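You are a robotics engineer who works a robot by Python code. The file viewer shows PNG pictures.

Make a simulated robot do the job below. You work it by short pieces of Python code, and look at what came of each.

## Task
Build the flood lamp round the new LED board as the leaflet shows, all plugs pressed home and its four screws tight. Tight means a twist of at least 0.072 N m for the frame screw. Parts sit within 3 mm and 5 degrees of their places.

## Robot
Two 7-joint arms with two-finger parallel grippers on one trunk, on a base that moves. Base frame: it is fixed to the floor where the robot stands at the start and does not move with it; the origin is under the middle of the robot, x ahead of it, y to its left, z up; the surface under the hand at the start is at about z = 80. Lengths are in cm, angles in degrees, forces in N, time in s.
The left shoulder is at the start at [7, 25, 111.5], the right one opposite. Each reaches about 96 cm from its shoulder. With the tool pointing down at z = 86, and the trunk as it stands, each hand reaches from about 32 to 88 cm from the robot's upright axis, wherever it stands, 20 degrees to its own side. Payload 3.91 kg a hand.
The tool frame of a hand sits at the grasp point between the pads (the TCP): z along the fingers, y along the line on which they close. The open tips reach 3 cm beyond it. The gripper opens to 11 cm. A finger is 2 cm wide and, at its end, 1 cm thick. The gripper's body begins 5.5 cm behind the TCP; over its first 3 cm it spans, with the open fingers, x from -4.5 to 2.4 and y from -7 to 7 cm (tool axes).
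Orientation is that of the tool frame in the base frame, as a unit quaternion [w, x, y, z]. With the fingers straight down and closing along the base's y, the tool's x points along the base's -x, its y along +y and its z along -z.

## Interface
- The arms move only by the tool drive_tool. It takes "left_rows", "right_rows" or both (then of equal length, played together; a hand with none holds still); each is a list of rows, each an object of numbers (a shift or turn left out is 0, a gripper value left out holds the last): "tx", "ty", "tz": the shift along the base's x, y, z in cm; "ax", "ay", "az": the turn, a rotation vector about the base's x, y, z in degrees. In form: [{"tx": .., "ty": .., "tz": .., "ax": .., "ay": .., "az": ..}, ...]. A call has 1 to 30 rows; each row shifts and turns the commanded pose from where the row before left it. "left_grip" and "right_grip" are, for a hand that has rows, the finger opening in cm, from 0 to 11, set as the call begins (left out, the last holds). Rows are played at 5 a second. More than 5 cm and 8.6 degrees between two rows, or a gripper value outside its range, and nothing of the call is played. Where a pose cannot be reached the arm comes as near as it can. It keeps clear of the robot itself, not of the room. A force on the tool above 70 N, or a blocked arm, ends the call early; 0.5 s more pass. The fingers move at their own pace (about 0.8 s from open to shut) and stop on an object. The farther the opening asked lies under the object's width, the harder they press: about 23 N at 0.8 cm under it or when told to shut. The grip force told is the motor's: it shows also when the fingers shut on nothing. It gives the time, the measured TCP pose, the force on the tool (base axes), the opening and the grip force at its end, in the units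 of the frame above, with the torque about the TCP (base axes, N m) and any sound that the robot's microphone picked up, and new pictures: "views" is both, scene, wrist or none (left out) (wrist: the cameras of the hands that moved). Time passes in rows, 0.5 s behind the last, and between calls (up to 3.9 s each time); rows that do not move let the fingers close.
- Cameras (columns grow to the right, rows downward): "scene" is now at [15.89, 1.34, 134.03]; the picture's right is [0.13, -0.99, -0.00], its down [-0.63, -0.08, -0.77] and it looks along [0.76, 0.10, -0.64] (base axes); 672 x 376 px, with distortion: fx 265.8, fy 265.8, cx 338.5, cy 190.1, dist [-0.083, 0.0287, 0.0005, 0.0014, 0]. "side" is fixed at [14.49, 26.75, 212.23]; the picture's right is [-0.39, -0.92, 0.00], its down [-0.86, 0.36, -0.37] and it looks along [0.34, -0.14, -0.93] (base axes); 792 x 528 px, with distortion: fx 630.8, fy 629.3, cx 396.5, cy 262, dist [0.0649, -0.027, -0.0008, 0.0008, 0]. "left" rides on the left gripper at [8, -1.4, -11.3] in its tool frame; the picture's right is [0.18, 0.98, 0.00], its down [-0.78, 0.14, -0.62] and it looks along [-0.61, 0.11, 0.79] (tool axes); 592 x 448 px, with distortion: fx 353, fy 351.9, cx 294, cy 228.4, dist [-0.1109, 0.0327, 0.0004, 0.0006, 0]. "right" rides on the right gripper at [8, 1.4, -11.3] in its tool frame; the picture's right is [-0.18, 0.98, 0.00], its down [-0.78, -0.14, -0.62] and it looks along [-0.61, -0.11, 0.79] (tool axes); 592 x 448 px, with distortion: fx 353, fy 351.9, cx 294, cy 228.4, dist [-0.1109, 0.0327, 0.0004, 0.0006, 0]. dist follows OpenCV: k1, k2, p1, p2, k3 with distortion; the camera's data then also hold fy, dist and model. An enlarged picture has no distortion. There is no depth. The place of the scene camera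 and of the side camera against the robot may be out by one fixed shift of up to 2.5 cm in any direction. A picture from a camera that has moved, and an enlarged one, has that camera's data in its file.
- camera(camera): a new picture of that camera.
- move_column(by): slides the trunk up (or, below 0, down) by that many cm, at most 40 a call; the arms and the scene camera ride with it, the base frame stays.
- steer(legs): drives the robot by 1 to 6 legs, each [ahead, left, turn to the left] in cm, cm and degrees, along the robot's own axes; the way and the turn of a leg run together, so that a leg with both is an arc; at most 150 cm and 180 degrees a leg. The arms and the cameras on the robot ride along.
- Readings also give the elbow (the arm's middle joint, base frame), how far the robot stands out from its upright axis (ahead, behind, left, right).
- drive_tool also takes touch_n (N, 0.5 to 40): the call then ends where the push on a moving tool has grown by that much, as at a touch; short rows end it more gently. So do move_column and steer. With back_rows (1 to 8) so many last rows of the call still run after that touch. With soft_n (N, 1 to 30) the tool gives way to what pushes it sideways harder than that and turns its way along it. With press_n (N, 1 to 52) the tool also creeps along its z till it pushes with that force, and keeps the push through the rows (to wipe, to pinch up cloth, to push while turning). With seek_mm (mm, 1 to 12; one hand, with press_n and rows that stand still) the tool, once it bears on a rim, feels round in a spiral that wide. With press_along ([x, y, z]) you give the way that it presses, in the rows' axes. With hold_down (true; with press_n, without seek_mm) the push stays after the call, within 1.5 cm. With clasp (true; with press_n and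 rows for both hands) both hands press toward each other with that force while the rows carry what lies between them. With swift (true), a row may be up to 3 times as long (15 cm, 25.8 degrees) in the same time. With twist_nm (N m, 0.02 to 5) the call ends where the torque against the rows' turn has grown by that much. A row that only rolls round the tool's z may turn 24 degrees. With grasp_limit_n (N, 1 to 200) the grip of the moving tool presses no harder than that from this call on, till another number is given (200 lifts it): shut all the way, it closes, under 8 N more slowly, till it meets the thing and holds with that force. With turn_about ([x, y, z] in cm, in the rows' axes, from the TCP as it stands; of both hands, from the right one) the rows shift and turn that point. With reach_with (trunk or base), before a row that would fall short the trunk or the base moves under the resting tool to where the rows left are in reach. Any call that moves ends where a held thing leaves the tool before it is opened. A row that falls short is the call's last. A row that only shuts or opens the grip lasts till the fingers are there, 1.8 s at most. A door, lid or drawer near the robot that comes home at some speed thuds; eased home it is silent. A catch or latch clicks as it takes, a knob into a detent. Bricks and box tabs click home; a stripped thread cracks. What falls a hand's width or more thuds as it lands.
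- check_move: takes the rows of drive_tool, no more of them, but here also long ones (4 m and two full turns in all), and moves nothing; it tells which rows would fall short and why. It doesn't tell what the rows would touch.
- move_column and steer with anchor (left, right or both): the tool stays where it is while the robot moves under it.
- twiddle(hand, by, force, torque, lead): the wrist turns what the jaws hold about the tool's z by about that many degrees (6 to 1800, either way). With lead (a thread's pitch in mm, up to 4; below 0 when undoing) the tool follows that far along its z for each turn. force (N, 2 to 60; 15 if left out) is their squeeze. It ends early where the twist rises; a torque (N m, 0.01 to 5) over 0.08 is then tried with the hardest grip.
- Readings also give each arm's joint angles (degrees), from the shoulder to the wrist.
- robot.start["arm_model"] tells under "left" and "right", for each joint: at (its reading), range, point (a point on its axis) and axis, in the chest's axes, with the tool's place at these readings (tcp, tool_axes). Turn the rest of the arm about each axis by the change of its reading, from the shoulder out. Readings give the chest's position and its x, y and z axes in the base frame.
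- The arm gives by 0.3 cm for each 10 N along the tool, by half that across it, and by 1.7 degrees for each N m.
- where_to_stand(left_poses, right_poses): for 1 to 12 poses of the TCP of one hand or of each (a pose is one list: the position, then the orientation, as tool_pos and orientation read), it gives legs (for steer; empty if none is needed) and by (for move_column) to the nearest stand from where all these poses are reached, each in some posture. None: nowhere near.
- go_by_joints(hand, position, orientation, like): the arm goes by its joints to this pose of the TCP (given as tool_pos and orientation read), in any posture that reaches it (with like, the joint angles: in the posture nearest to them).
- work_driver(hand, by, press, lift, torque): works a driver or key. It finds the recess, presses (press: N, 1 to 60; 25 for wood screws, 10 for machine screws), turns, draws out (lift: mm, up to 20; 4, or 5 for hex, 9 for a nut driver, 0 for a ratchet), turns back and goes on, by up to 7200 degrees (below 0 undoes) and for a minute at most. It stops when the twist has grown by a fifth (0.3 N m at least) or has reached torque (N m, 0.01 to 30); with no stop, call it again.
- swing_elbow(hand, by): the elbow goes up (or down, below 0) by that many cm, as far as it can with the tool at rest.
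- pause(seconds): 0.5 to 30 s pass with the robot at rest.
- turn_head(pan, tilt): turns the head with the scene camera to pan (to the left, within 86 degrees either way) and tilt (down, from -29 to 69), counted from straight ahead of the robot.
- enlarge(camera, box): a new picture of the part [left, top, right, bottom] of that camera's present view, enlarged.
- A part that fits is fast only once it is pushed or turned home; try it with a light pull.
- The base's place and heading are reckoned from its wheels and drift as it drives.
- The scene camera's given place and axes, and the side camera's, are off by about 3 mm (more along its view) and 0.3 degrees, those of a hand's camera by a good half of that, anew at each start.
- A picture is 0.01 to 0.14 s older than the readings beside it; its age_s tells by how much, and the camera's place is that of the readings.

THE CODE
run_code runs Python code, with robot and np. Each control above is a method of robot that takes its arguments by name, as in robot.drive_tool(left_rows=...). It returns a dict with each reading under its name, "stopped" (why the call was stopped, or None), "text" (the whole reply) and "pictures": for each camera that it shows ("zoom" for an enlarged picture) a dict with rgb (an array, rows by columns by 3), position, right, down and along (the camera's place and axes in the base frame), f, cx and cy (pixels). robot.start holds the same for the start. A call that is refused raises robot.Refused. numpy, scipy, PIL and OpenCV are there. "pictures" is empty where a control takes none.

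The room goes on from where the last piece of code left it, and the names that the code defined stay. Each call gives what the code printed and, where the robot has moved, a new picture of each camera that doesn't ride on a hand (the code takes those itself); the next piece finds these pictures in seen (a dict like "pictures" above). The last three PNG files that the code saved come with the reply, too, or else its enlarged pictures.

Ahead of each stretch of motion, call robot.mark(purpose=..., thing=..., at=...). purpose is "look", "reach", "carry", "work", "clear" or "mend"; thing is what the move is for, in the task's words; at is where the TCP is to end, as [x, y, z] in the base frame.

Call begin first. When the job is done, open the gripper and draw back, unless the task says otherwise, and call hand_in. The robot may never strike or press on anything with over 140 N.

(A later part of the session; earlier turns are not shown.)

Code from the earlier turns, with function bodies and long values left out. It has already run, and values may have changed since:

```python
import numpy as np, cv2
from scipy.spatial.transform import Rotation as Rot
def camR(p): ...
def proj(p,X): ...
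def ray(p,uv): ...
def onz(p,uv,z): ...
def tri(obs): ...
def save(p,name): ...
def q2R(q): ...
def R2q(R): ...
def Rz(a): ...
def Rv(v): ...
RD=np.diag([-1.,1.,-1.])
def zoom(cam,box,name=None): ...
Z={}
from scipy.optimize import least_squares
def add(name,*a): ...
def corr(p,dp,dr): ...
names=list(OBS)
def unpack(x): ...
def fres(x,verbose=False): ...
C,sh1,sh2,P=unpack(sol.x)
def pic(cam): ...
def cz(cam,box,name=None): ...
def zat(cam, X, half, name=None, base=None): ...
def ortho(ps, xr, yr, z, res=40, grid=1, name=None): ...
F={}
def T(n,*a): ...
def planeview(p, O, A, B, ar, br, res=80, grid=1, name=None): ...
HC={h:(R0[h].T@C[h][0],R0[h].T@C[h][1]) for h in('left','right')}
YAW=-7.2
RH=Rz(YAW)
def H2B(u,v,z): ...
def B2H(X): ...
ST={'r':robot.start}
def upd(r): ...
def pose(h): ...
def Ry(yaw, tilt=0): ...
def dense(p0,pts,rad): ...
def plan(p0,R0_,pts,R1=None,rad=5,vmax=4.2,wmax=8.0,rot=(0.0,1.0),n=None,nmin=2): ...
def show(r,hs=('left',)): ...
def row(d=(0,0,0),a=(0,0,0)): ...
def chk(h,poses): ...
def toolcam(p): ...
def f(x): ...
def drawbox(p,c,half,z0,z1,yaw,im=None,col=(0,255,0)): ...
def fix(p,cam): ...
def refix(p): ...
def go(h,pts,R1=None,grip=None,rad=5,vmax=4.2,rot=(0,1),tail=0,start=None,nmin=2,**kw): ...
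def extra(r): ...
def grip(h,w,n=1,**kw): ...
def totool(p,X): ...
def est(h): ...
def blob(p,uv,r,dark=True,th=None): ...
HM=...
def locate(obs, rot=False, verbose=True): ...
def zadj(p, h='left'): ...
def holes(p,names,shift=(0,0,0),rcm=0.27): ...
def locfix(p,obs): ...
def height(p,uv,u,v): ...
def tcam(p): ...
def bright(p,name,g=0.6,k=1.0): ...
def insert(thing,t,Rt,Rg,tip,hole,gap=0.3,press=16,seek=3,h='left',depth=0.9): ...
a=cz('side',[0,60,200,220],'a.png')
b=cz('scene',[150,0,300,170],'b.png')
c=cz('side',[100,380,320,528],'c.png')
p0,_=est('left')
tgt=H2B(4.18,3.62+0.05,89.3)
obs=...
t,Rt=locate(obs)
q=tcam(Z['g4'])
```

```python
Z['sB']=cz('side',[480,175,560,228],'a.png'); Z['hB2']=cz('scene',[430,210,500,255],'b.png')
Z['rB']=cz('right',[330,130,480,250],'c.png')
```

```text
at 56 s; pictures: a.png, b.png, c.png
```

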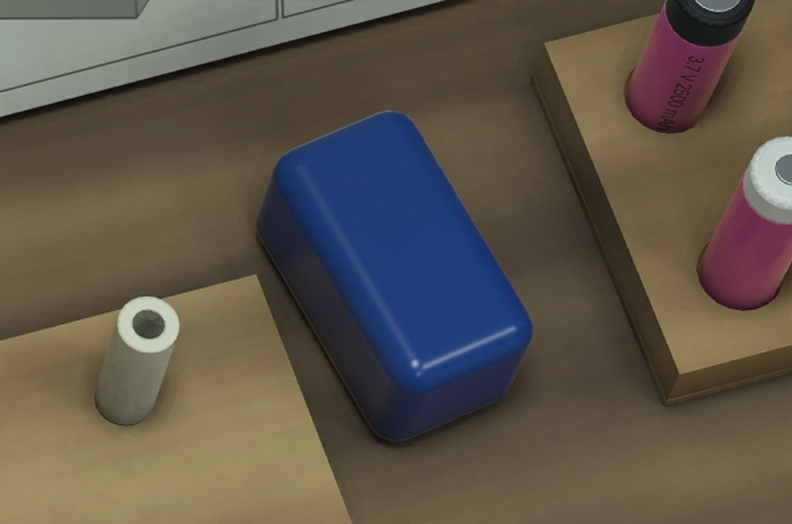

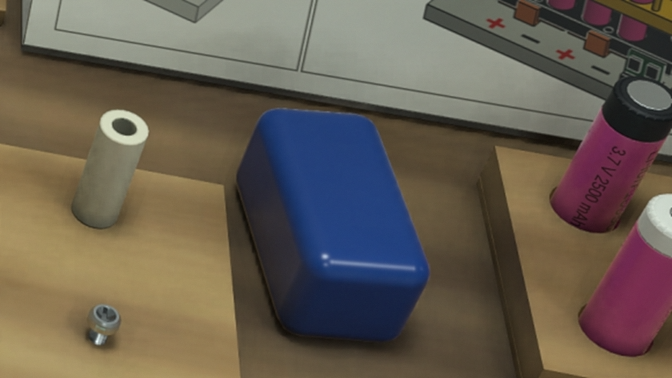

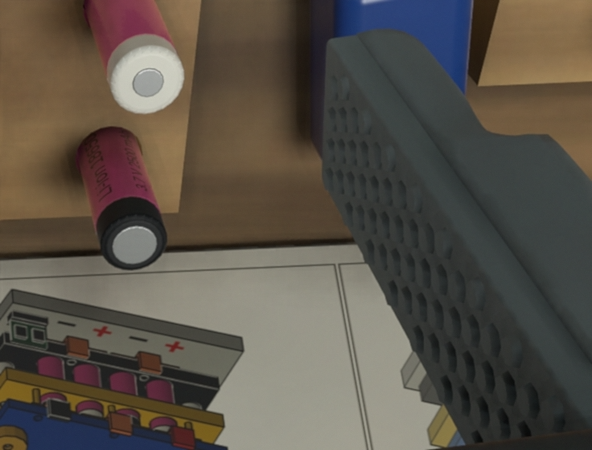

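```python
def bluemask(p):
    a=p['rgb'].astype(int); m=((a[...,2]-a[...,0]>12)&(a[...,2]-a[...,1]>6)).astype(np.uint8)
    m=cv2.morphologyEx(m,cv2.MORPH_OPEN,np.ones((3,3)))
    cs,_=cv2.findContours(m,cv2.RETR_EXTERNAL,cv2.CHAIN_APPROX_NONE); return cv2.convexHull(max(cs,key=cv2.contourArea))[:,0].astype(float)
rng=np.random.default_rng(0); sph=rng.normal(size=(600,3)); sph/=np.linalg.norm(sph,axis=1)[:,None]
def rbox(c,half,r,yaw):
    sg=np.sign(sph); return (sg*(np.asarray(half)-r)+sph*r)@Rz(yaw).T+c
ang=np.radians(np.arange(0,360,3)); DIRS=np.stack([np.cos(ang),np.sin(ang)],1)
def supp(uv): return (uv@DIRS.T).max(0)
hs=[(Z[k],supp(bluemask(Z[k]))) for k in('sB','hB2')]
def f(x): return np.concatenate([supp(proj(p,rbox([x[0],x[1],80.3+x[4]],x[2:5],x[5],x[6])))-s for p,s in hs])
s=least_squares(f,[63.5,-25.7,3.4,1.85,1.7,0.4,0],loss='soft_l1',diff_step=1e-4); print(s.x,np.abs(s.fun).mean())
BAT=s.x
print('sp4',F.get('sp4'),tri([(Z['sB'],(148,324)),(Z['hB2'],(124,127))]),'cell',tri([(Z['sB'],(783,170)),(Z['hB2'],(680,218))]))
print('cell holder',onz(Z['sB'],(545,43),81.9),onz(Z['sB'],(680,373),81.9),'holder',onz(Z['sB'],(256,275),81.85))
chk('left',[(H2B(4.18,3.62,96),Ry(YAW-90)),([BAT[0],BAT[1],96],Ry(BAT[6])),([BAT[0],BAT[1],85],Ry(BAT[6]))])
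```

```text
[ 63.666 -25.755   3.374   1.744   1.789   0.656   1.33 ] 1.214958820157697
sp4 None (array([ 63.385, -18.679,  85.665]), array([0.002, 0.002])) cell (array([ 60.771, -33.141,  86.792]), array([0.047, 0.047]))
cell holder [ 67.752 -31.833  81.9  ] [ 58.887 -30.69   81.9  ] holder [ 65.003 -22.866  81.85 ]
left hand would fall short: row 2, 3 (row 2: joint 2 at its end (1 is at the shoulder); short by 2.0 cm and 4.0 degrees; no clear posture reaches the last pose from here; it does with the base 10.0 cm ahead and 0.0 to the left; it does with the tool turned by [-10.0, -11.0, 0.0] degrees about the base axes; with reach_with the robot looks for a place from which the rows are in reach)
at 56 s; pictures: scene, side
```

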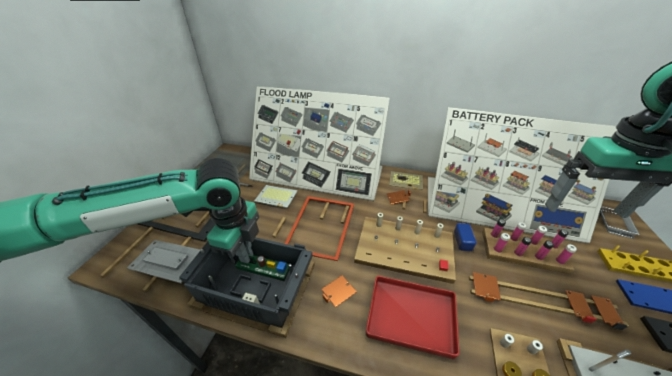

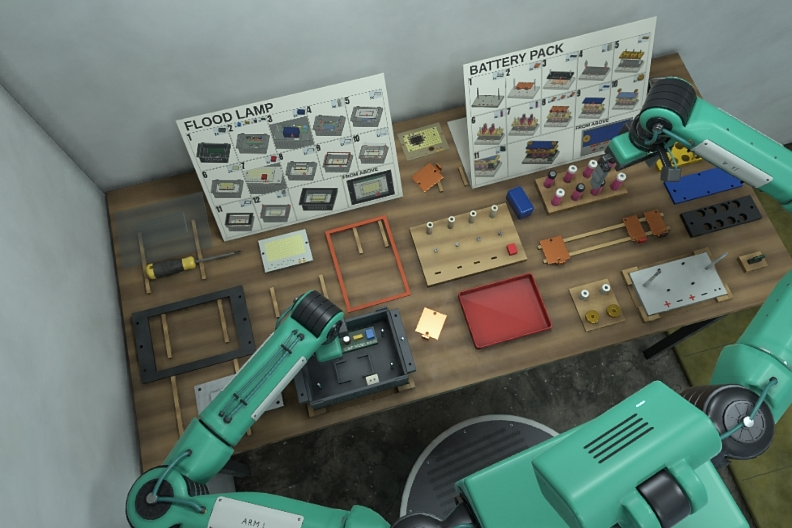

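```python
print(ST['r']['stands out'],ST['r']['left_elbow'])
chk('right',[([BAT[0],BAT[1],96],Ry(BAT[6])),([BAT[0],BAT[1],85],Ry(BAT[6])),([BAT[0],BAT[1],97],Ry(BAT[6])),([50,0,97],Ry(YAW-90))])
print(robot.where_to_stand(right_poses=[list(H2B(3.57,7.57,z))+R2q(Ry(YAW)) for z in(87,97)]+[list(H2B(-3.57,7.57,z))+R2q(Ry(YAW)) for z in(87,97)]+[list(H2B(-1.57,0,86))+R2q(Ry(YAW-90))]+[list(H2B(5.18,10.85,92))+R2q(Ry(YAW))])['text'])
save(Z['sPl'],'a.png'); Z['hPl']=cz('scene',[125,232,205,290],'b.png'); Z['sPl2']=cz('side',[185,355,295,428],'c.png')
```

```text
[59.5, 29.0, 65.0, 68.1] [29.26, 57.58, 105.94]
every row is in reach
legs: [[15.0, 7.5, 0.0]]
by: 0.0
at 56 s; pictures: scene, side, a.png, b.png, c.png
```

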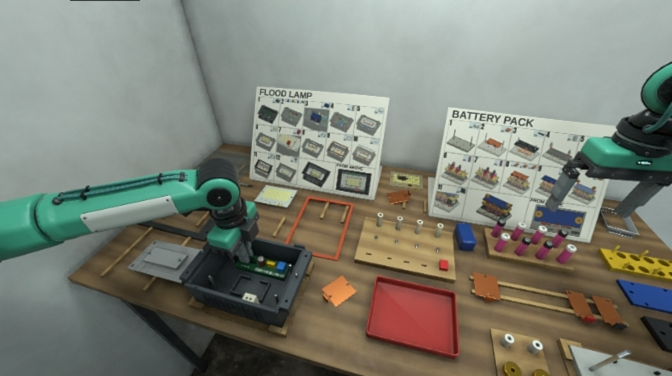

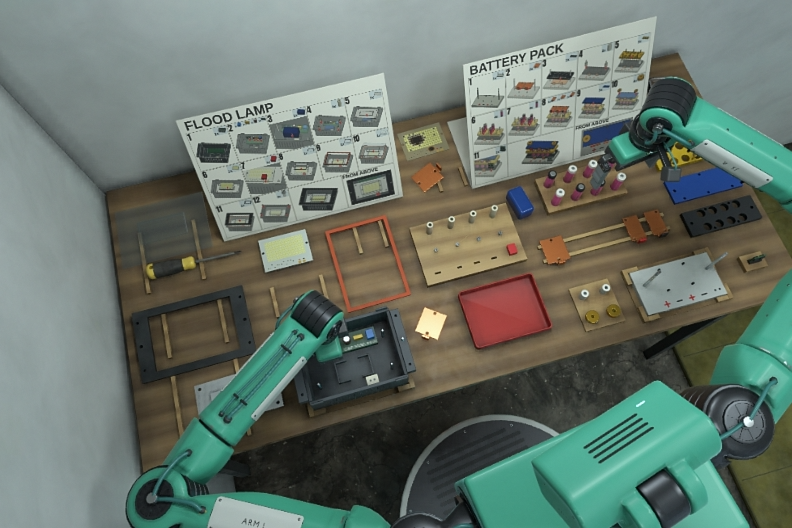

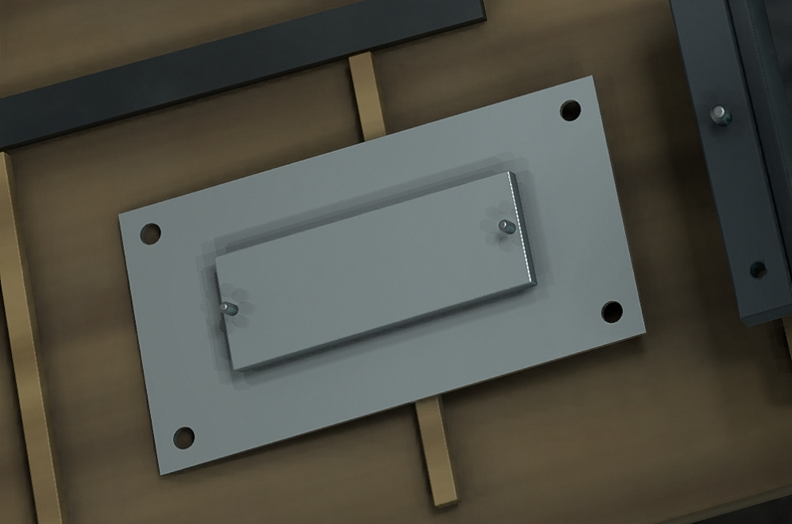

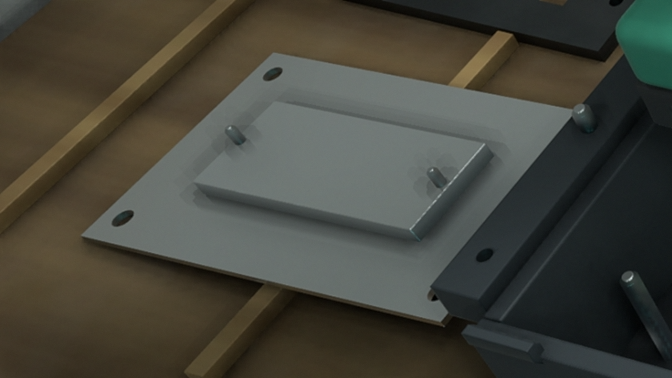

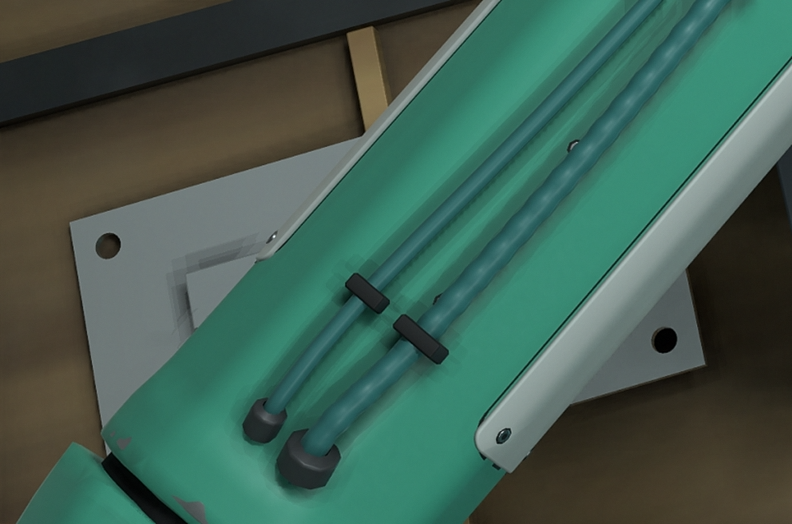

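```python
p0,R_=est('left'); pR,RR=est('right')
tgt=np.array([BAT[0],BAT[1],90.3])
robot.mark(purpose='reach',thing='battery',at=tgt.tolist())
lr=[row(),row((0,0,0.4))]+plan(p0+[0,0,0.4],R_,[np.r_[p0[:2],96.5],[66,29,98]],Ry(YAW-90),rad=[5])
rr=plan(pR,RR,[np.r_[tgt[:2],97],tgt],Ry(BAT[6]),rad=6,n=len(lr))
r=upd(robot.drive_tool(left_rows=lr,right_rows=rr,left_grip=1.3,right_grip=5.4)); show(r,('left','right')); print(len(lr),r['stands out'])
Z['b1']=cz('right',[180,90,420,270],'a.png')
Z['hH6']=cz('scene',[215,240,327,303],'b.png')
Z['b2']=cz('right',[160,140,260,260],'c.png')
```

```text
t 59.1 stopped None
left [65.85 29.04 97.9 ] H [20.338  8.818 97.9  ] rot [  0.13   -0.518 -97.294] F [-0.1, -0.4, -0.1] M [-0.02, 0.0, 0.01] w 1.32 gf 0.0
   q [88.1, 44.7, -78.1, 86.4, 87.8, -99.9, -55.8] elbow [36.9, 51.69, 110.29]
right [ 63.59 -25.92  90.21] H [ 24.984 -45.992  90.21 ] rot [-0.115  0.229  1.49 ] F [0.2, -0.3, 0.3] M [0.0, 0.03, 0.0] w 5.35 gf 0.0
   q [88.0, 44.9, -89.4, 92.4, -91.6, 89.2, -134.0] elbow [36.54, -51.74, 110.19]
11 [71.9, 29.0, 59.7, 59.2]
at 59 s; pictures: scene, side, a.png, b.png, c.png
```

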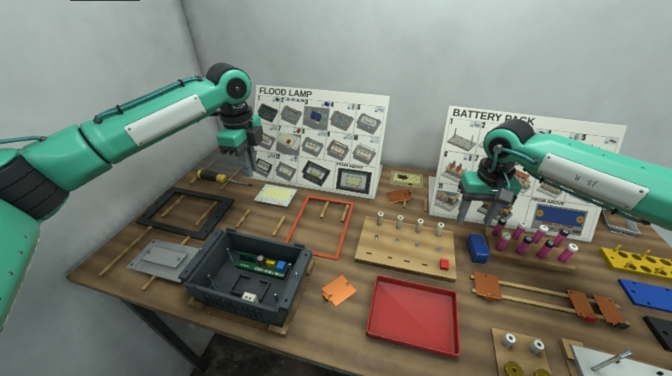

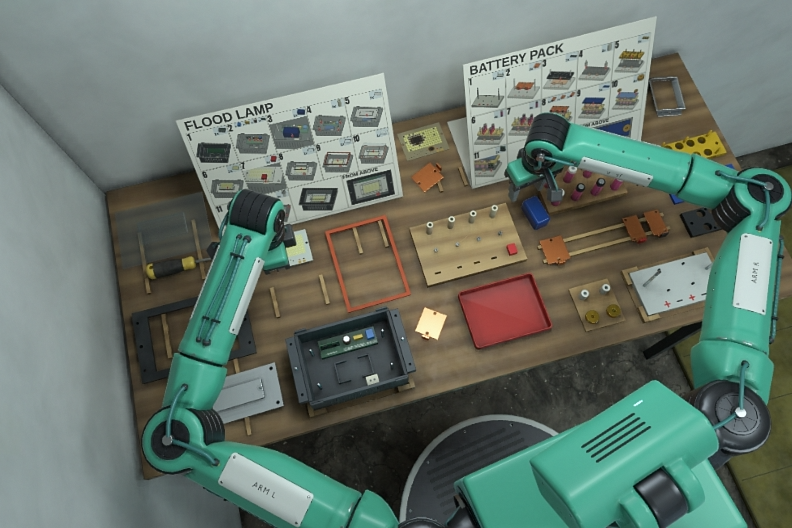

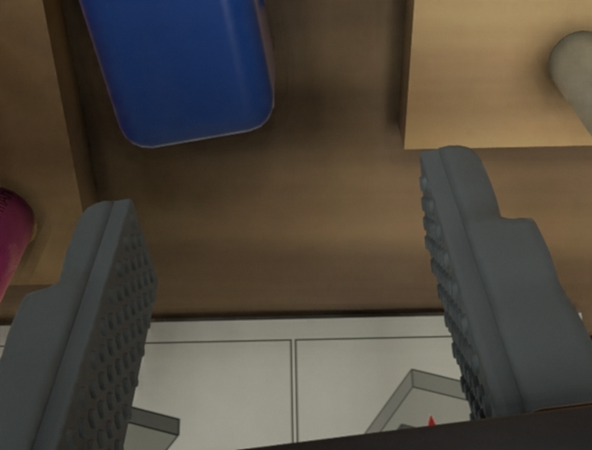

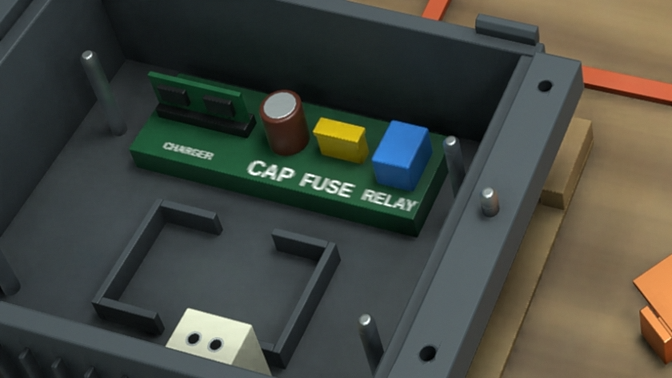

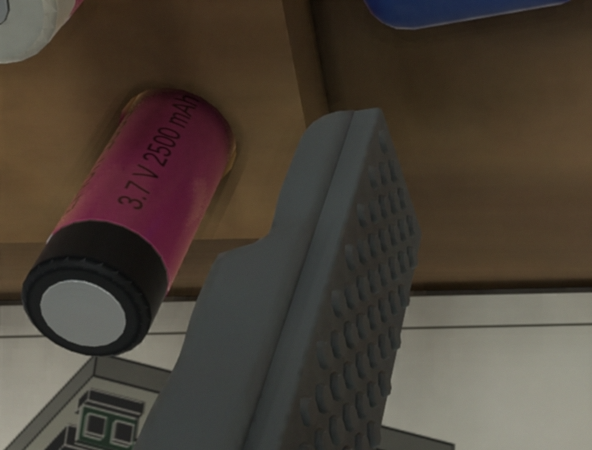

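```python
Z['sB']=cz('side',[495,185,575,238],'a.png'); Z['hB2']=cz('scene',[443,222,513,267]); Z['rB']=cz('right',[150,0,380,175],'b.png')
hs=[(Z[k],supp(bluemask(Z[k]))) for k in('sB','hB2','rB')]
def f(x): return np.concatenate([supp(proj(p,rbox([x[0],x[1],80.3+x[4]],x[2:5],x[5],x[6])))-s for p,s in hs[:2]])
s=least_squares(f,[60.5,-27.5,3.4,1.85,1.7,0.4,0],loss='soft_l1',diff_step=1e-4); print(s.x,np.abs(s.fun).mean())
BAT=s.x
a=robot.start['pictures']['side']['rgb'].astype(int); b=pic('side')['rgb'].astype(int)
save(np.clip(np.abs(a-b)*3,0,255).astype(np.uint8),'c.png')
print(ST['r']['text'])
```

```text
[ 59.952 -27.806   3.386   1.794   1.825   0.749   1.581] 1.1051615462462763
clock: 59.1
left_tool_pos: [65.85, 29.04, 97.9]
left_orientation: [0.004, 0.751, 0.661, 0.001]
left_wrist_force: [-0.1, -0.4, -0.1]
left_moment: [-0.02, 0.0, 0.01]
left_grip_width: 1.32
left_grasp_force: 0.0
left_joint angles: [88.1, 44.7, -78.1, 86.4, 87.8, -99.9, -55.8]
left_elbow: [36.9, 51.69, 110.29]
right_tool_pos: [63.59, -25.92, 90.21]
right_orientation: [-0.002, -0.013, 1.0, -0.001]
right_wrist_force: [0.2, -0.3, 0.3]
right_moment: [0.0, 0.03, 0.0]
right_grip_width: 5.35
right_grasp_force: 0.0
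right_joint angles: [88.0, 44.9, -89.4, 92.4, -91.6, 89.2, -134.0]
right_elbow: [36.54, -51.74, 110.19]
left joints allow a turn about the tool's z of: [110.0, -230.0]
right joints allow a turn about the tool's z of: [300.0, -30.0]
trunk travel left (down, up): [-55.1, 38.9]
robot x, y, heading: [-0.02, -0.26, -0.3]
stands out: [71.9, 29.0, 59.7, 59.2]
chest position: [0.51, -0.02, 111.14]
chest axes: [[1.0, 0.0, -0.0044], [0.0, 1.0, 0.0], [0.0044, 0.0, 1.0]]
head pan, tilt: [7.6, 39.5]
at 59 s; pictures: a.png, b.png, c.png
```

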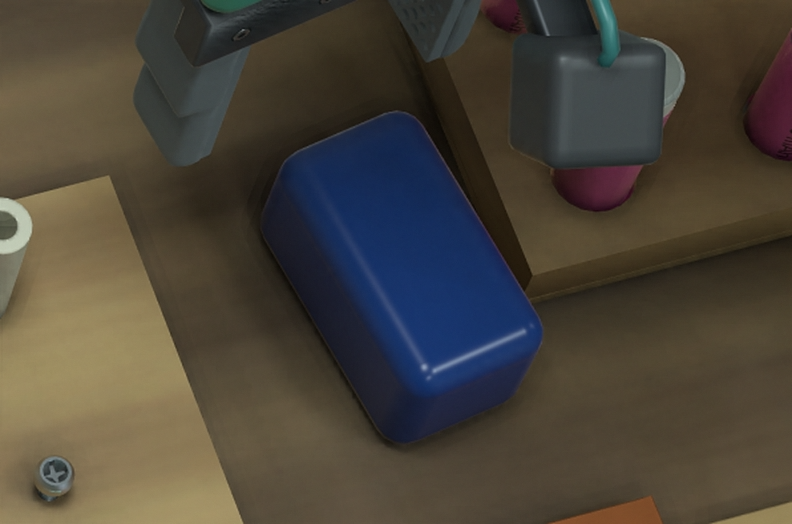

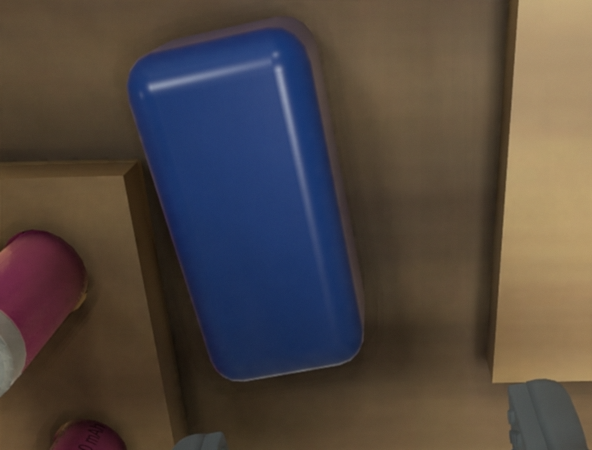

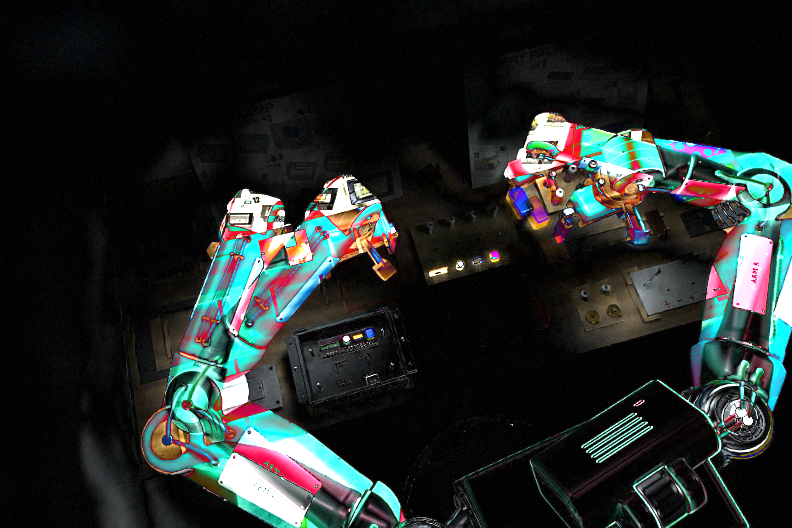

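```python
obs=[(toolcam(Z['b1']),(130,199),-1,5.35),(toolcam(Z['b1']),(420,151),1,5.35),(toolcam(Z['b2']),(381,108),-1,5.35),(toolcam(Z['r1']),(285,180),1,10.98),(toolcam(Z['rB']),(509,383),1,5.35)]
def f(x): return np.concatenate([proj(p,[x[0],x[1]+s*(w/2+0.06),x[2]])-uv for p,uv,s,w in obs])
s=least_squares(f,[1,0,3]); print(s.x,f(s.x))
planeview(toolcam(Z['b2']),[0,s.x[1]-5.35/2-0.06,0],[1,0,0],[0,0,1],(-3,3),(-1,4),res=100,name='b.png',grid=0.5)
Z['b3']=cz('right',[60,60,220,200],'a.png'); Z['hCell']=cz('scene',[475,215,545,260],'c.png')
```

```text
[ 0.92  -0.014  3.066] [ 1.42   0.269 -0.224  0.482 -0.416  0.193  0.542 -2.628 -1.219  2.276]
at 59 s; pictures: b.png, a.png, c.png
```

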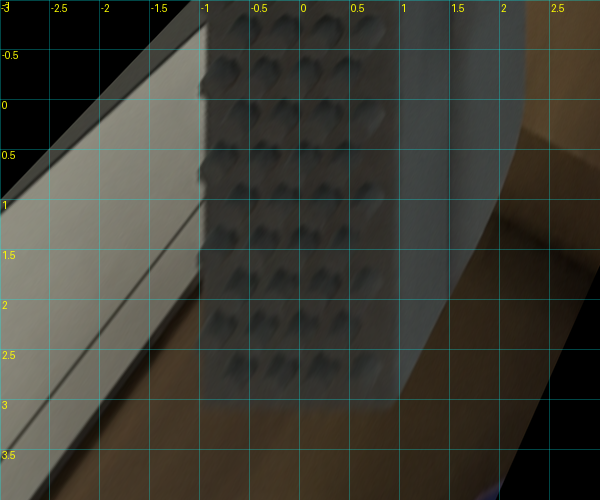

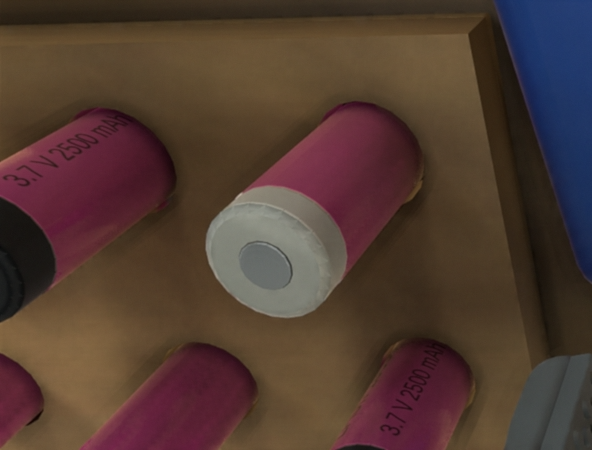

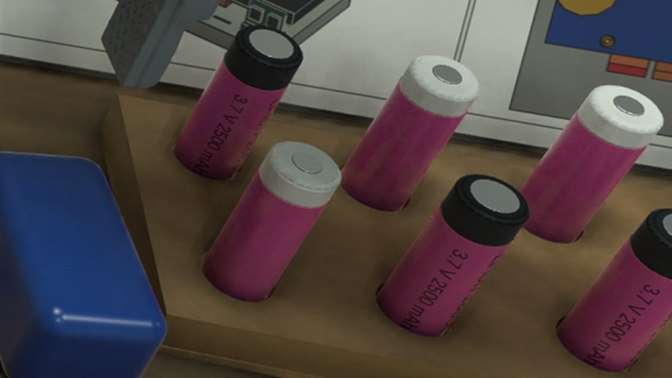

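```python
HC['right']=(np.array([0.02,0.014,-0.08]),np.zeros(3))
for k in('b1','b2','b3','rB'): Z[k]=zadj(refix(Z[k]),'right')
print('cell',tri([(Z['b3'],(265,264)),(Z['hCell'],(306,162))]),'black',tri([(Z['b2'],(82,313)),(Z['hCell'],(271,44))]))
Z['b4']=zadj(cz('right',[150,0,380,175]),'right')
sp_=supp(bluemask(Z['b4']))
def f(x): return supp(proj(Z['b4'],rbox([x[0],x[1],80.3+1.8],[3.39,1.78,1.8],0.7,x[2])))-sp_
s=least_squares(f,[60,-27.8,1.5],loss='soft_l1',diff_step=1e-4); print(s.x,np.abs(s.fun).mean())
bx=s.x
if np.hypot(bx[0]-BAT[0],bx[1]-BAT[1])<0.6:
    tgt=np.array([bx[0],bx[1],85.25]); print(tgt)
    robot.mark(purpose='reach',thing='battery',at=tgt.tolist())
    r=go('right',[np.r_[tgt[:2],88.6],tgt],Ry(bx[2]),grip=4.6,vmax=1.6,rad=1.2,touch_n=None) if False else go('right',[np.r_[tgt[:2],88.6],tgt],Ry(bx[2]),grip=4.6,vmax=1.6,rad=1.2)
    Z['b5']=zadj(cz('right',[130,40,460,290],'a.png'),'right')
```

```text
cell (array([ 60.589, -33.097,  87.111]), array([0.022, 0.022])) black (array([ 65.108, -33.596,  87.298]), array([0.007, 0.007]))
[ 60.191 -27.974   2.379] 5.160700991547068
[ 60.191 -27.974  85.25 ]
t 61.1 stopped None
right [ 60.29 -28.01  85.45] H [ 21.972 -48.479  85.45 ] rot [ 0.    -0.344  2.406] F [-0.5, 0.5, -0.1] M [0.0, 0.02, 0.03] w 4.56 gf 0.2
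   q [83.5, 50.2, -90.8, 98.8, -95.3, 84.6, -133.4] elbow [33.89, -54.31, 107.89]
at 61 s; pictures: scene, side, a.png
```

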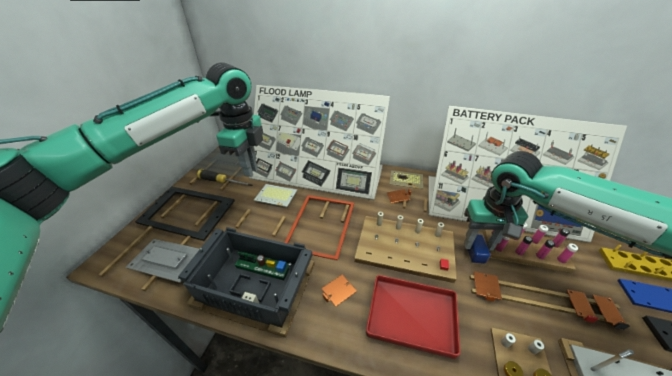

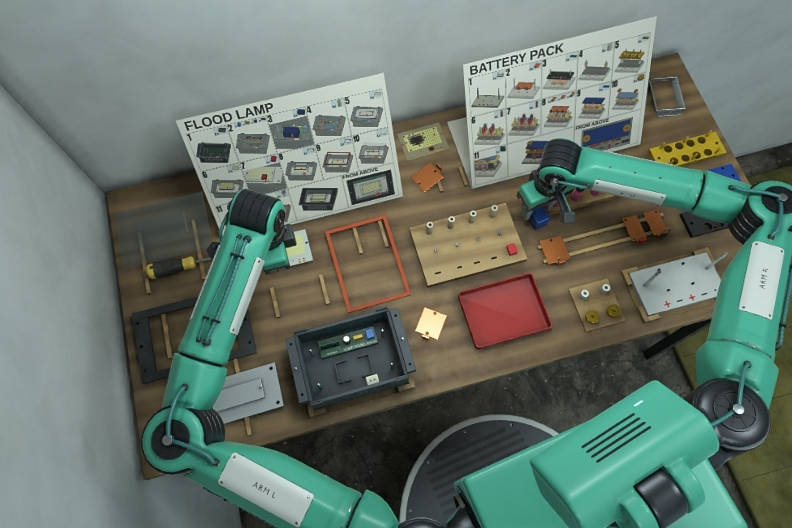

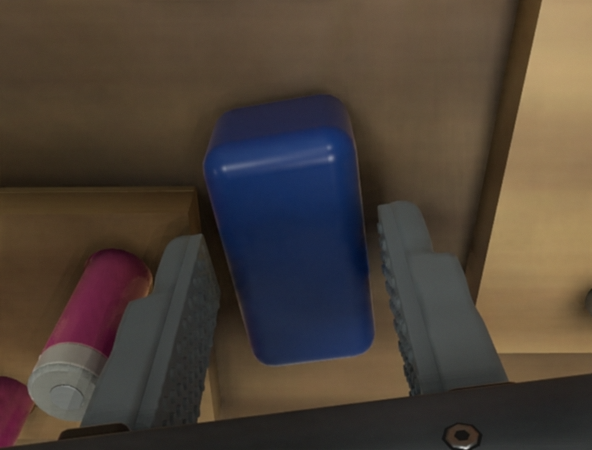

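```python
r=grip('right',0,1)
Z['b6']=zadj(cz('right',[130,40,460,290],'b.png'),'right')
p0,_=est('right'); tgt=H2B(-1.57,0,89.6); print(p0)
robot.mark(purpose='carry',thing='battery',at=tgt.tolist())
r=go('right',[np.r_[p0[:2],97],np.r_[tgt[:2],97],tgt],Ry(YAW-90),rad=[6,4.5],rot=(0.12,0.85))
Z['b7']=cz('right',[130,40,460,290],'a.png'); Z['b7f']=pic('right'); save(Z['b7f'],'c.png')
```

```text
t 62.2 stopped None
right [ 60.27 -27.97  85.46] H [ 21.948 -48.442  85.46 ] rot [ 0.    -0.229  2.406] F [0.1, 0.4, 0.0] M [0.02, -0.04, 0.01] w 3.64 gf 23.5
   q [83.6, 50.1, -90.8, 98.9, -95.3, 84.7, -133.4] elbow [33.89, -54.31, 107.89]
  * left_mean force : [-0.18, 0.12, 0.07]
  * right_mean force : [0.04, -0.05, 0.08]
[ 60.197 -27.905  85.445]
t 67.2 stopped None
right [43.03 22.92 89.64] H [-1.535 -0.114 89.64 ] rot [ -0.13   -0.389 -97.132] F [0.2, -1.0, -2.4] M [-0.02, 0.0, -0.03] w 3.64 gf 23.0
   q [90.7, -13.2, -94.3, 84.4, -89.3, 86.0, 14.8] elbow [45.56, -13.86, 111.49]
at 67 s; pictures: scene, side, b.png, a.png, c.png
```

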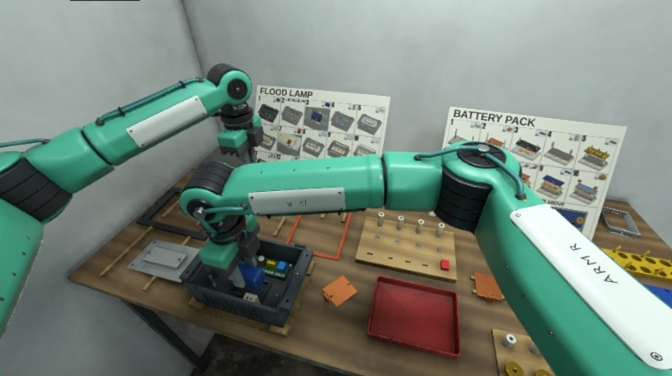

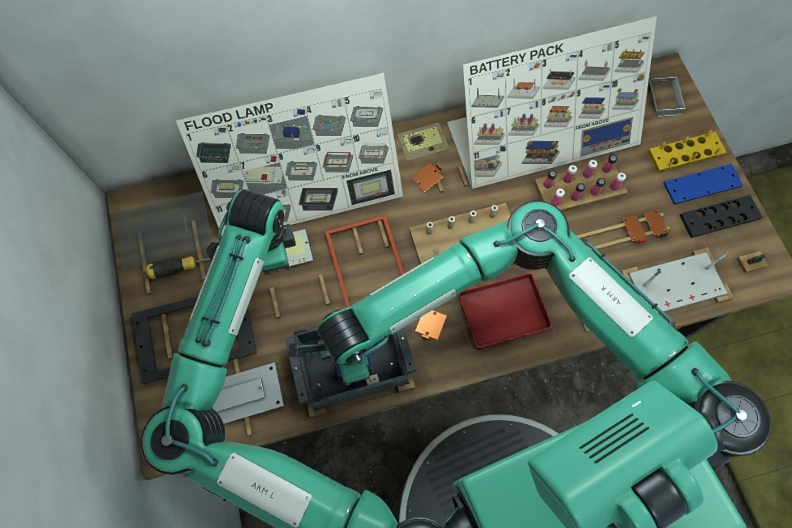

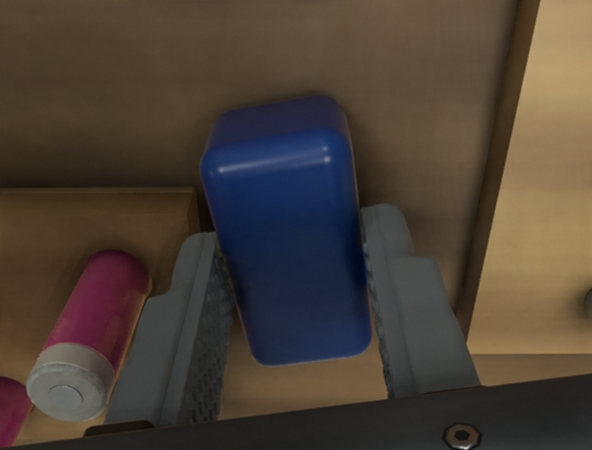

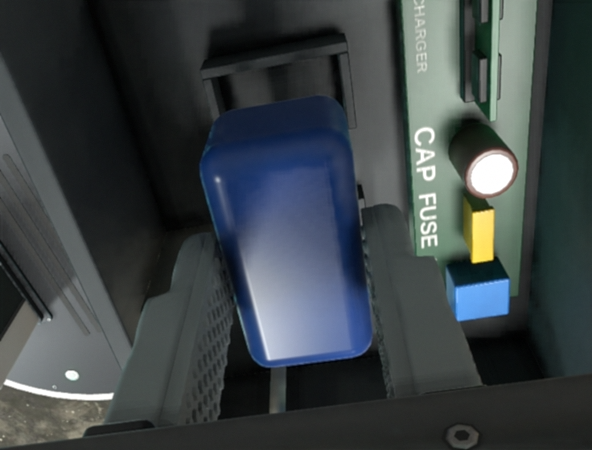

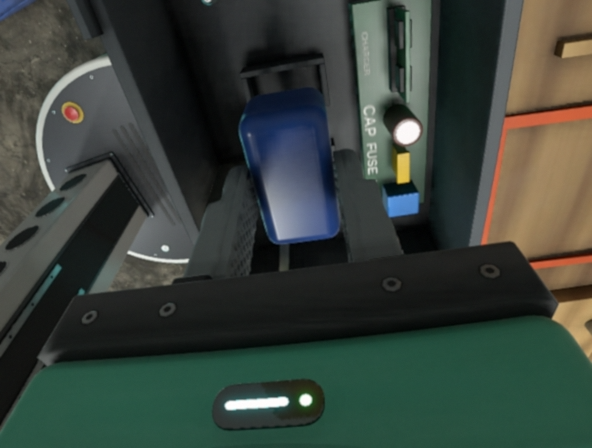

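```python
p=Z['b6']; sp_=supp(bluemask(p))
def f(x): return np.r_[supp(proj(p,rbox([x[0],x[1],80.3+x[5]],[x[3],x[4],x[5]],x[6],x[2])))-sp_,(x[4]-1.85)*300,(x[5]-1.85)*100]
s=least_squares(f,[60,-27.8,2,3.4,1.85,1.85,0.7],loss='soft_l1',diff_step=1e-4); print(s.x,np.abs(s.fun).mean(),totool(p,[s.x[0],s.x[1],80.3]))
im=p['rgb'].copy(); uv=proj(p,rbox([s.x[0],s.x[1],80.3+s.x[5]],s.x[3:6],s.x[6],s.x[2])); cv2.polylines(im,[cv2.convexHull(uv.astype(np.int32))],True,(0,255,0),1); save(im,'b.png')
Z['b8']=zadj(cz('right',[225,35,345,125]),'right'); bright(Z['b8'],'a.png',0.7)
```

```text
[ 60.009 -27.909   2.669   3.314   1.775   1.841   0.795] 1.037297520707944 [0.194 0.006 5.145]
at 67 s; pictures: b.png, a.png
```

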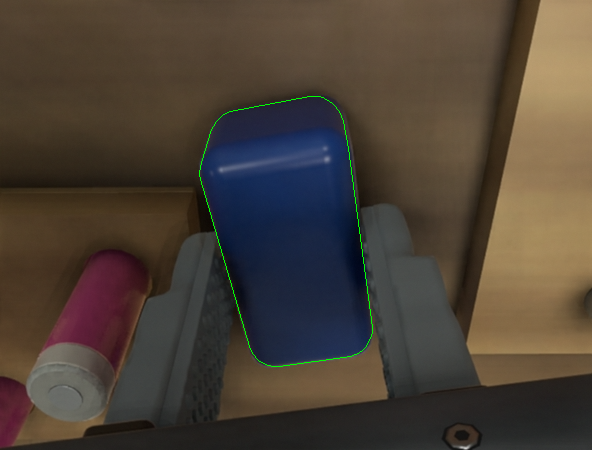

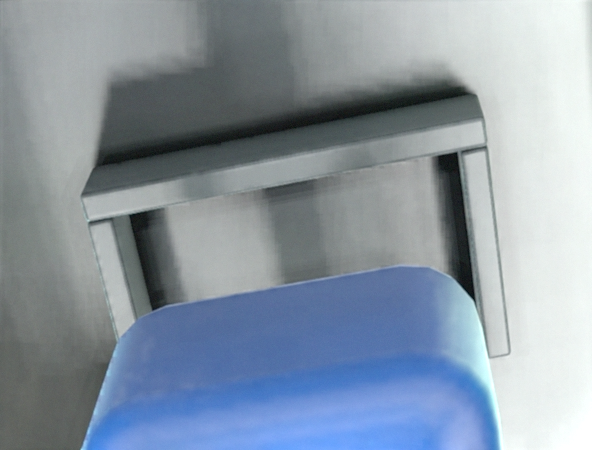

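```python
p=Z['b8']
for z in(82.15,82.0):
    P_=np.array([onz(p,uv,z) for uv in[(112,217),(462,151),(81,197),(483,118)]]); print(z,totool(p,P_),[B2H(x) for x in P_])
P_=np.array([onz(p,uv,82.02) for uv in[(112,217),(462,151)]])
cen=P_.mean(0)+RH@np.array([0,-3.46,0]); print(B2H(cen))
Rg=Ry(YAW-90); tgt=np.r_[cen[:2],81.15]-Rg@np.array([0.12,0,5.25]); print(B2H(tgt),B2H(p['tcp']))
robot.mark(purpose='carry',thing='battery',at=tgt.tolist())
p0=p['tcp']
rows=plan(p0,p['Rt'],[tgt+[0,0,2.0],tgt+[0,0,0.6]],Rg,rad=1,vmax=1.0)+[row((0,0,-0.2))]*6
r=upd(robot.drive_tool(right_rows=rows,touch_n=6)); show(r,('right',)); extra(r)
Z['b9']=cz('right',[130,40,460,290]); bright(Z['b9'],'a.png',0.7)
```

```text
82.15 [[ 3.71  -1.847  7.438]
 [ 3.686  1.969  7.452]
 [ 3.967 -2.121  7.435]
 [ 3.963  2.227  7.451]] [array([-3.277,  3.615, 82.15 ]), array([ 0.539,  3.592, 82.15 ]), array([-3.551,  3.871, 82.15 ]), array([ 0.797,  3.87 , 82.15 ])]
82.0 [[ 3.675 -1.873  7.588]
 [ 3.651  1.973  7.602]
 [ 3.934 -2.149  7.585]
 [ 3.931  2.234  7.601]] [array([-3.303,  3.579, 82.   ]), array([ 0.544,  3.557, 82.   ]), array([-3.579,  3.838, 82.   ]), array([ 0.804,  3.837, 82.   ])]
[-1.378  0.113 82.02 ]
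[-1.378 -0.007 86.4  ] [-1.455 -0.05  89.616]
t 70.2 stopped stopped in row 10 (right hand): the force on the tool changed by as much as was asked; the commanded pose now lies on the row's line, as far along as the tool got
right [43.3  23.08 86.24] H [-1.287  0.079 86.24 ] rot [ -0.     -0.    -96.971] F [-1.3, 0.7, -2.2] M [0.01, -0.01, 0.05] w 3.64 gf 23.2
   q [88.0, -13.2, -96.9, 83.9, -91.6, 83.3, 14.4] elbow [45.59, -13.78, 109.59]
  * stopped in row 10 (right hand) : the force on the tool changed by as much as was asked; the commanded pose now lies on the row's line, as far along as the tool got
at 70 s; pictures: scene, side, a.png
```

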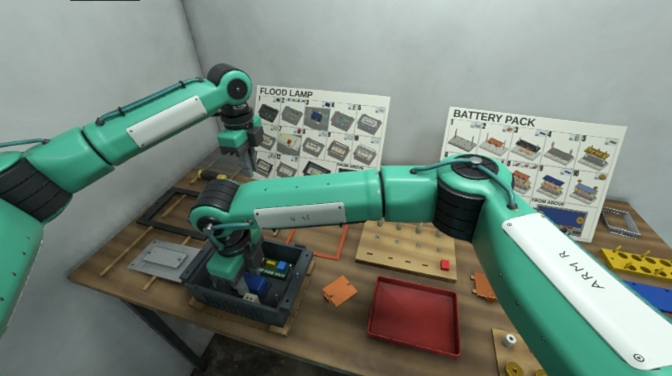

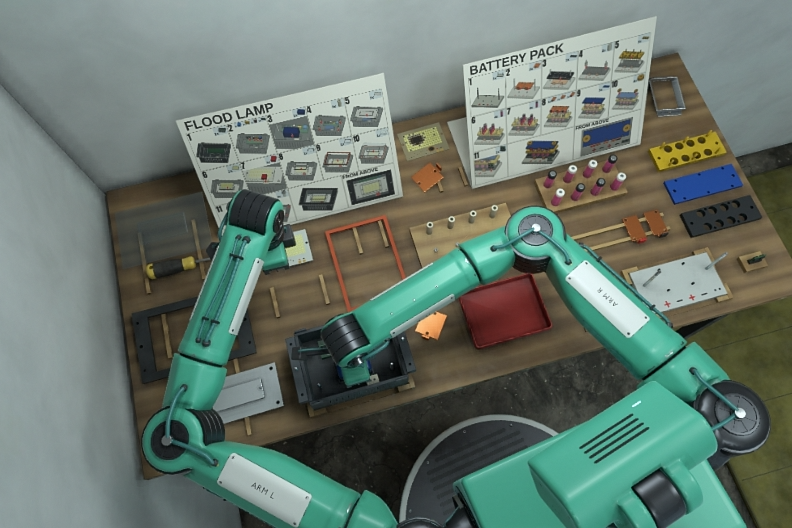

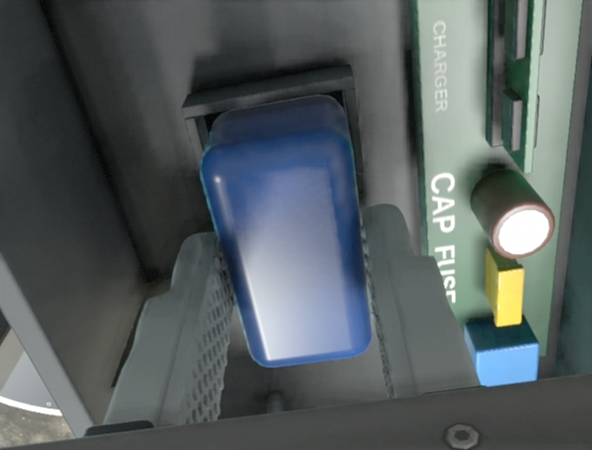

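```python
p0,R_=est('right'); pL,RL=est('left')
SP={k:X for k,X in zip(names,P) if k.startswith('sp') or k.startswith('sc')}
tgt=np.r_[SP['sp1'][:2],91.0]
robot.mark(purpose='reach',thing='spacer',at=tgt.tolist())
rr=[row(),row((0,0,0.4))]+plan(p0+[0,0,0.4],R_,[np.r_[p0[:2],96.5],[50,-15,99],[58,-50,101]],Ry(-18),rad=[4.5,12],rot=(0.1,0.95))
lr=plan(pL,RL,[np.r_[tgt[:2],96],tgt],Ry(YAW-90),rad=6,n=14); lr=[row()]*(len(rr)-len(lr))+lr
print(len(rr))
r=upd(robot.drive_tool(left_rows=lr,right_rows=rr,left_grip=2.6,right_grip=4.4)); show(r,('left','right'))
Z['s_1']=zadj(cz('left',[200,70,400,270])); bright(Z['s_1'],'a.png',0.8)
Z['hH7']=cz('scene',[205,235,327,313],'b.png')
Z['sH7']=cz('side',[280,295,450,408],'c.png')
```

```text
25
t 76.6 stopped None
left [65.34 -3.91 90.89] H [ 23.962 -23.936  90.89 ] rot [ -0.13   -0.    -97.132] F [-1.1, 0.0, -0.8] M [-0.02, -0.03, 0.02] w 2.63 gf 0.1
   q [84.4, 7.9, -82.6, 72.3, 82.5, -94.4, -33.4] elbow [46.82, 28.63, 107.89]
right [ 57.86 -49.98 100.95] H [ 22.315 -70.58  100.95 ] rot [  0.      0.    -18.416] F [-0.4, -0.1, 0.4] M [-0.03, 0.02, 0.0] w 4.35 gf 0.1
   q [94.6, 69.1, -82.8, 91.0, -88.2, 101.4, -139.5] elbow [23.13, -61.56, 113.05]
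at 77 s; pictures: scene, side, a.png, b.png, c.png
```

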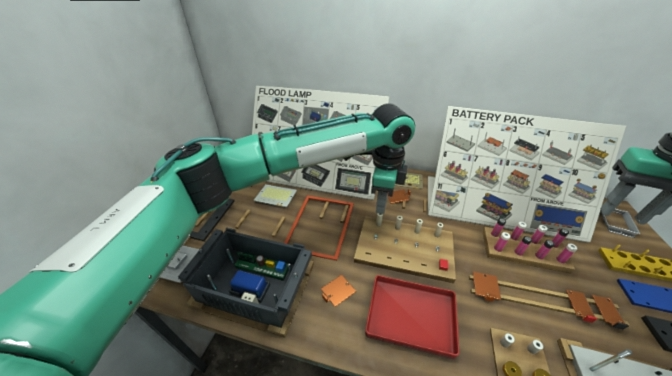

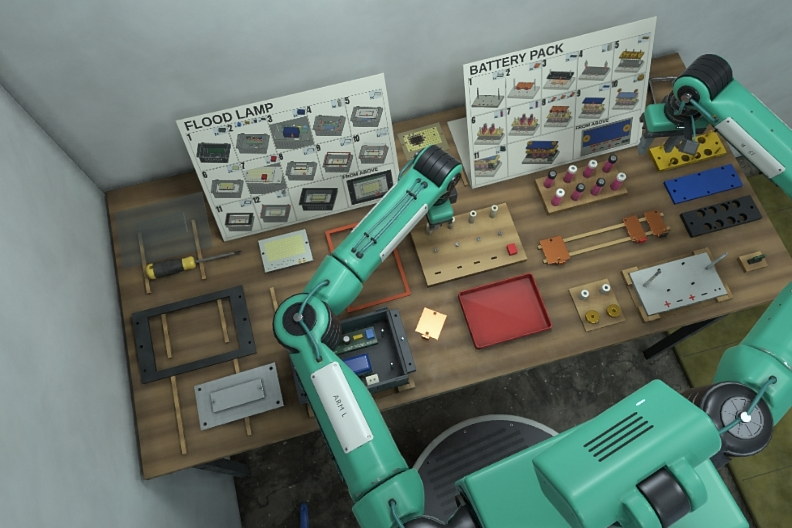

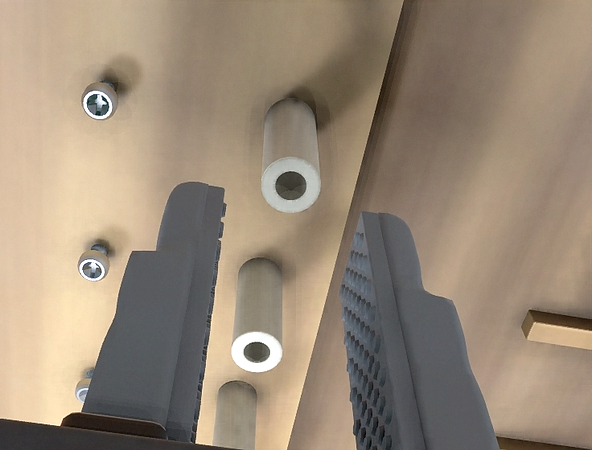

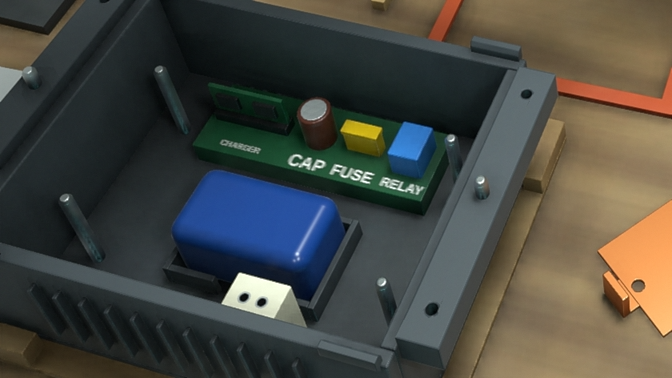

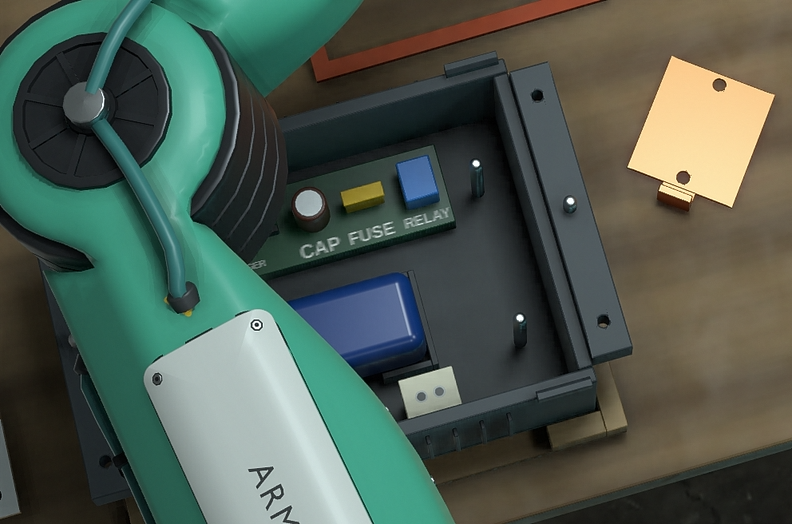

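```python
ZB=0.17   # the housing's frame lies this much above the left hand's height readings
def spacer_fix(p,guess):
    uv=proj(p,guess); d=np.dot(guess-p['position'],p['along'])
    c,dd=blob(p,uv,0.55*p['f']/d); X=onz(p,c,guess[2]); print('bore',c,round(dd*d/p['f'],3),B2H(X),totool(p,X)); return X
X=spacer_fix(Z['s_1'],onz(Z['s_1'],(290,185),85.75-ZB))
tgt=np.r_[X[:2],87.2]
robot.mark(purpose='reach',thing='spacer',at=tgt.tolist())
r=go('left',[np.r_[tgt[:2],89.6],tgt],None,vmax=1.4,rad=1)
Z['s_2']=zadj(cz('left',[220,105,380,245])); bright(Z['s_2'],'a.png',0.8)
X=spacer_fix(Z['s_2'],X)
```

```text
bore [290.285 185.242] 0.698 [ 23.993 -23.808  85.58 ] [0.123 0.11  5.41 ]
t 77.7 stopped None
left [65.5  -3.76 87.21] H [ 24.102 -23.767  87.21 ] rot [ -0.     -0.    -97.218] F [0.0, 0.3, 0.9] M [0.01, -0.04, -0.03] w 2.63 gf 0.2
   q [81.5, 7.8, -83.8, 71.4, 80.3, -91.8, -34.2] elbow [46.42, 28.43, 105.76]
bore [274.71  278.003] 0.669 [ 23.908 -23.777  85.58 ] [ 0.007 -0.083  1.615]
at 78 s; pictures: scene, side, a.png
```

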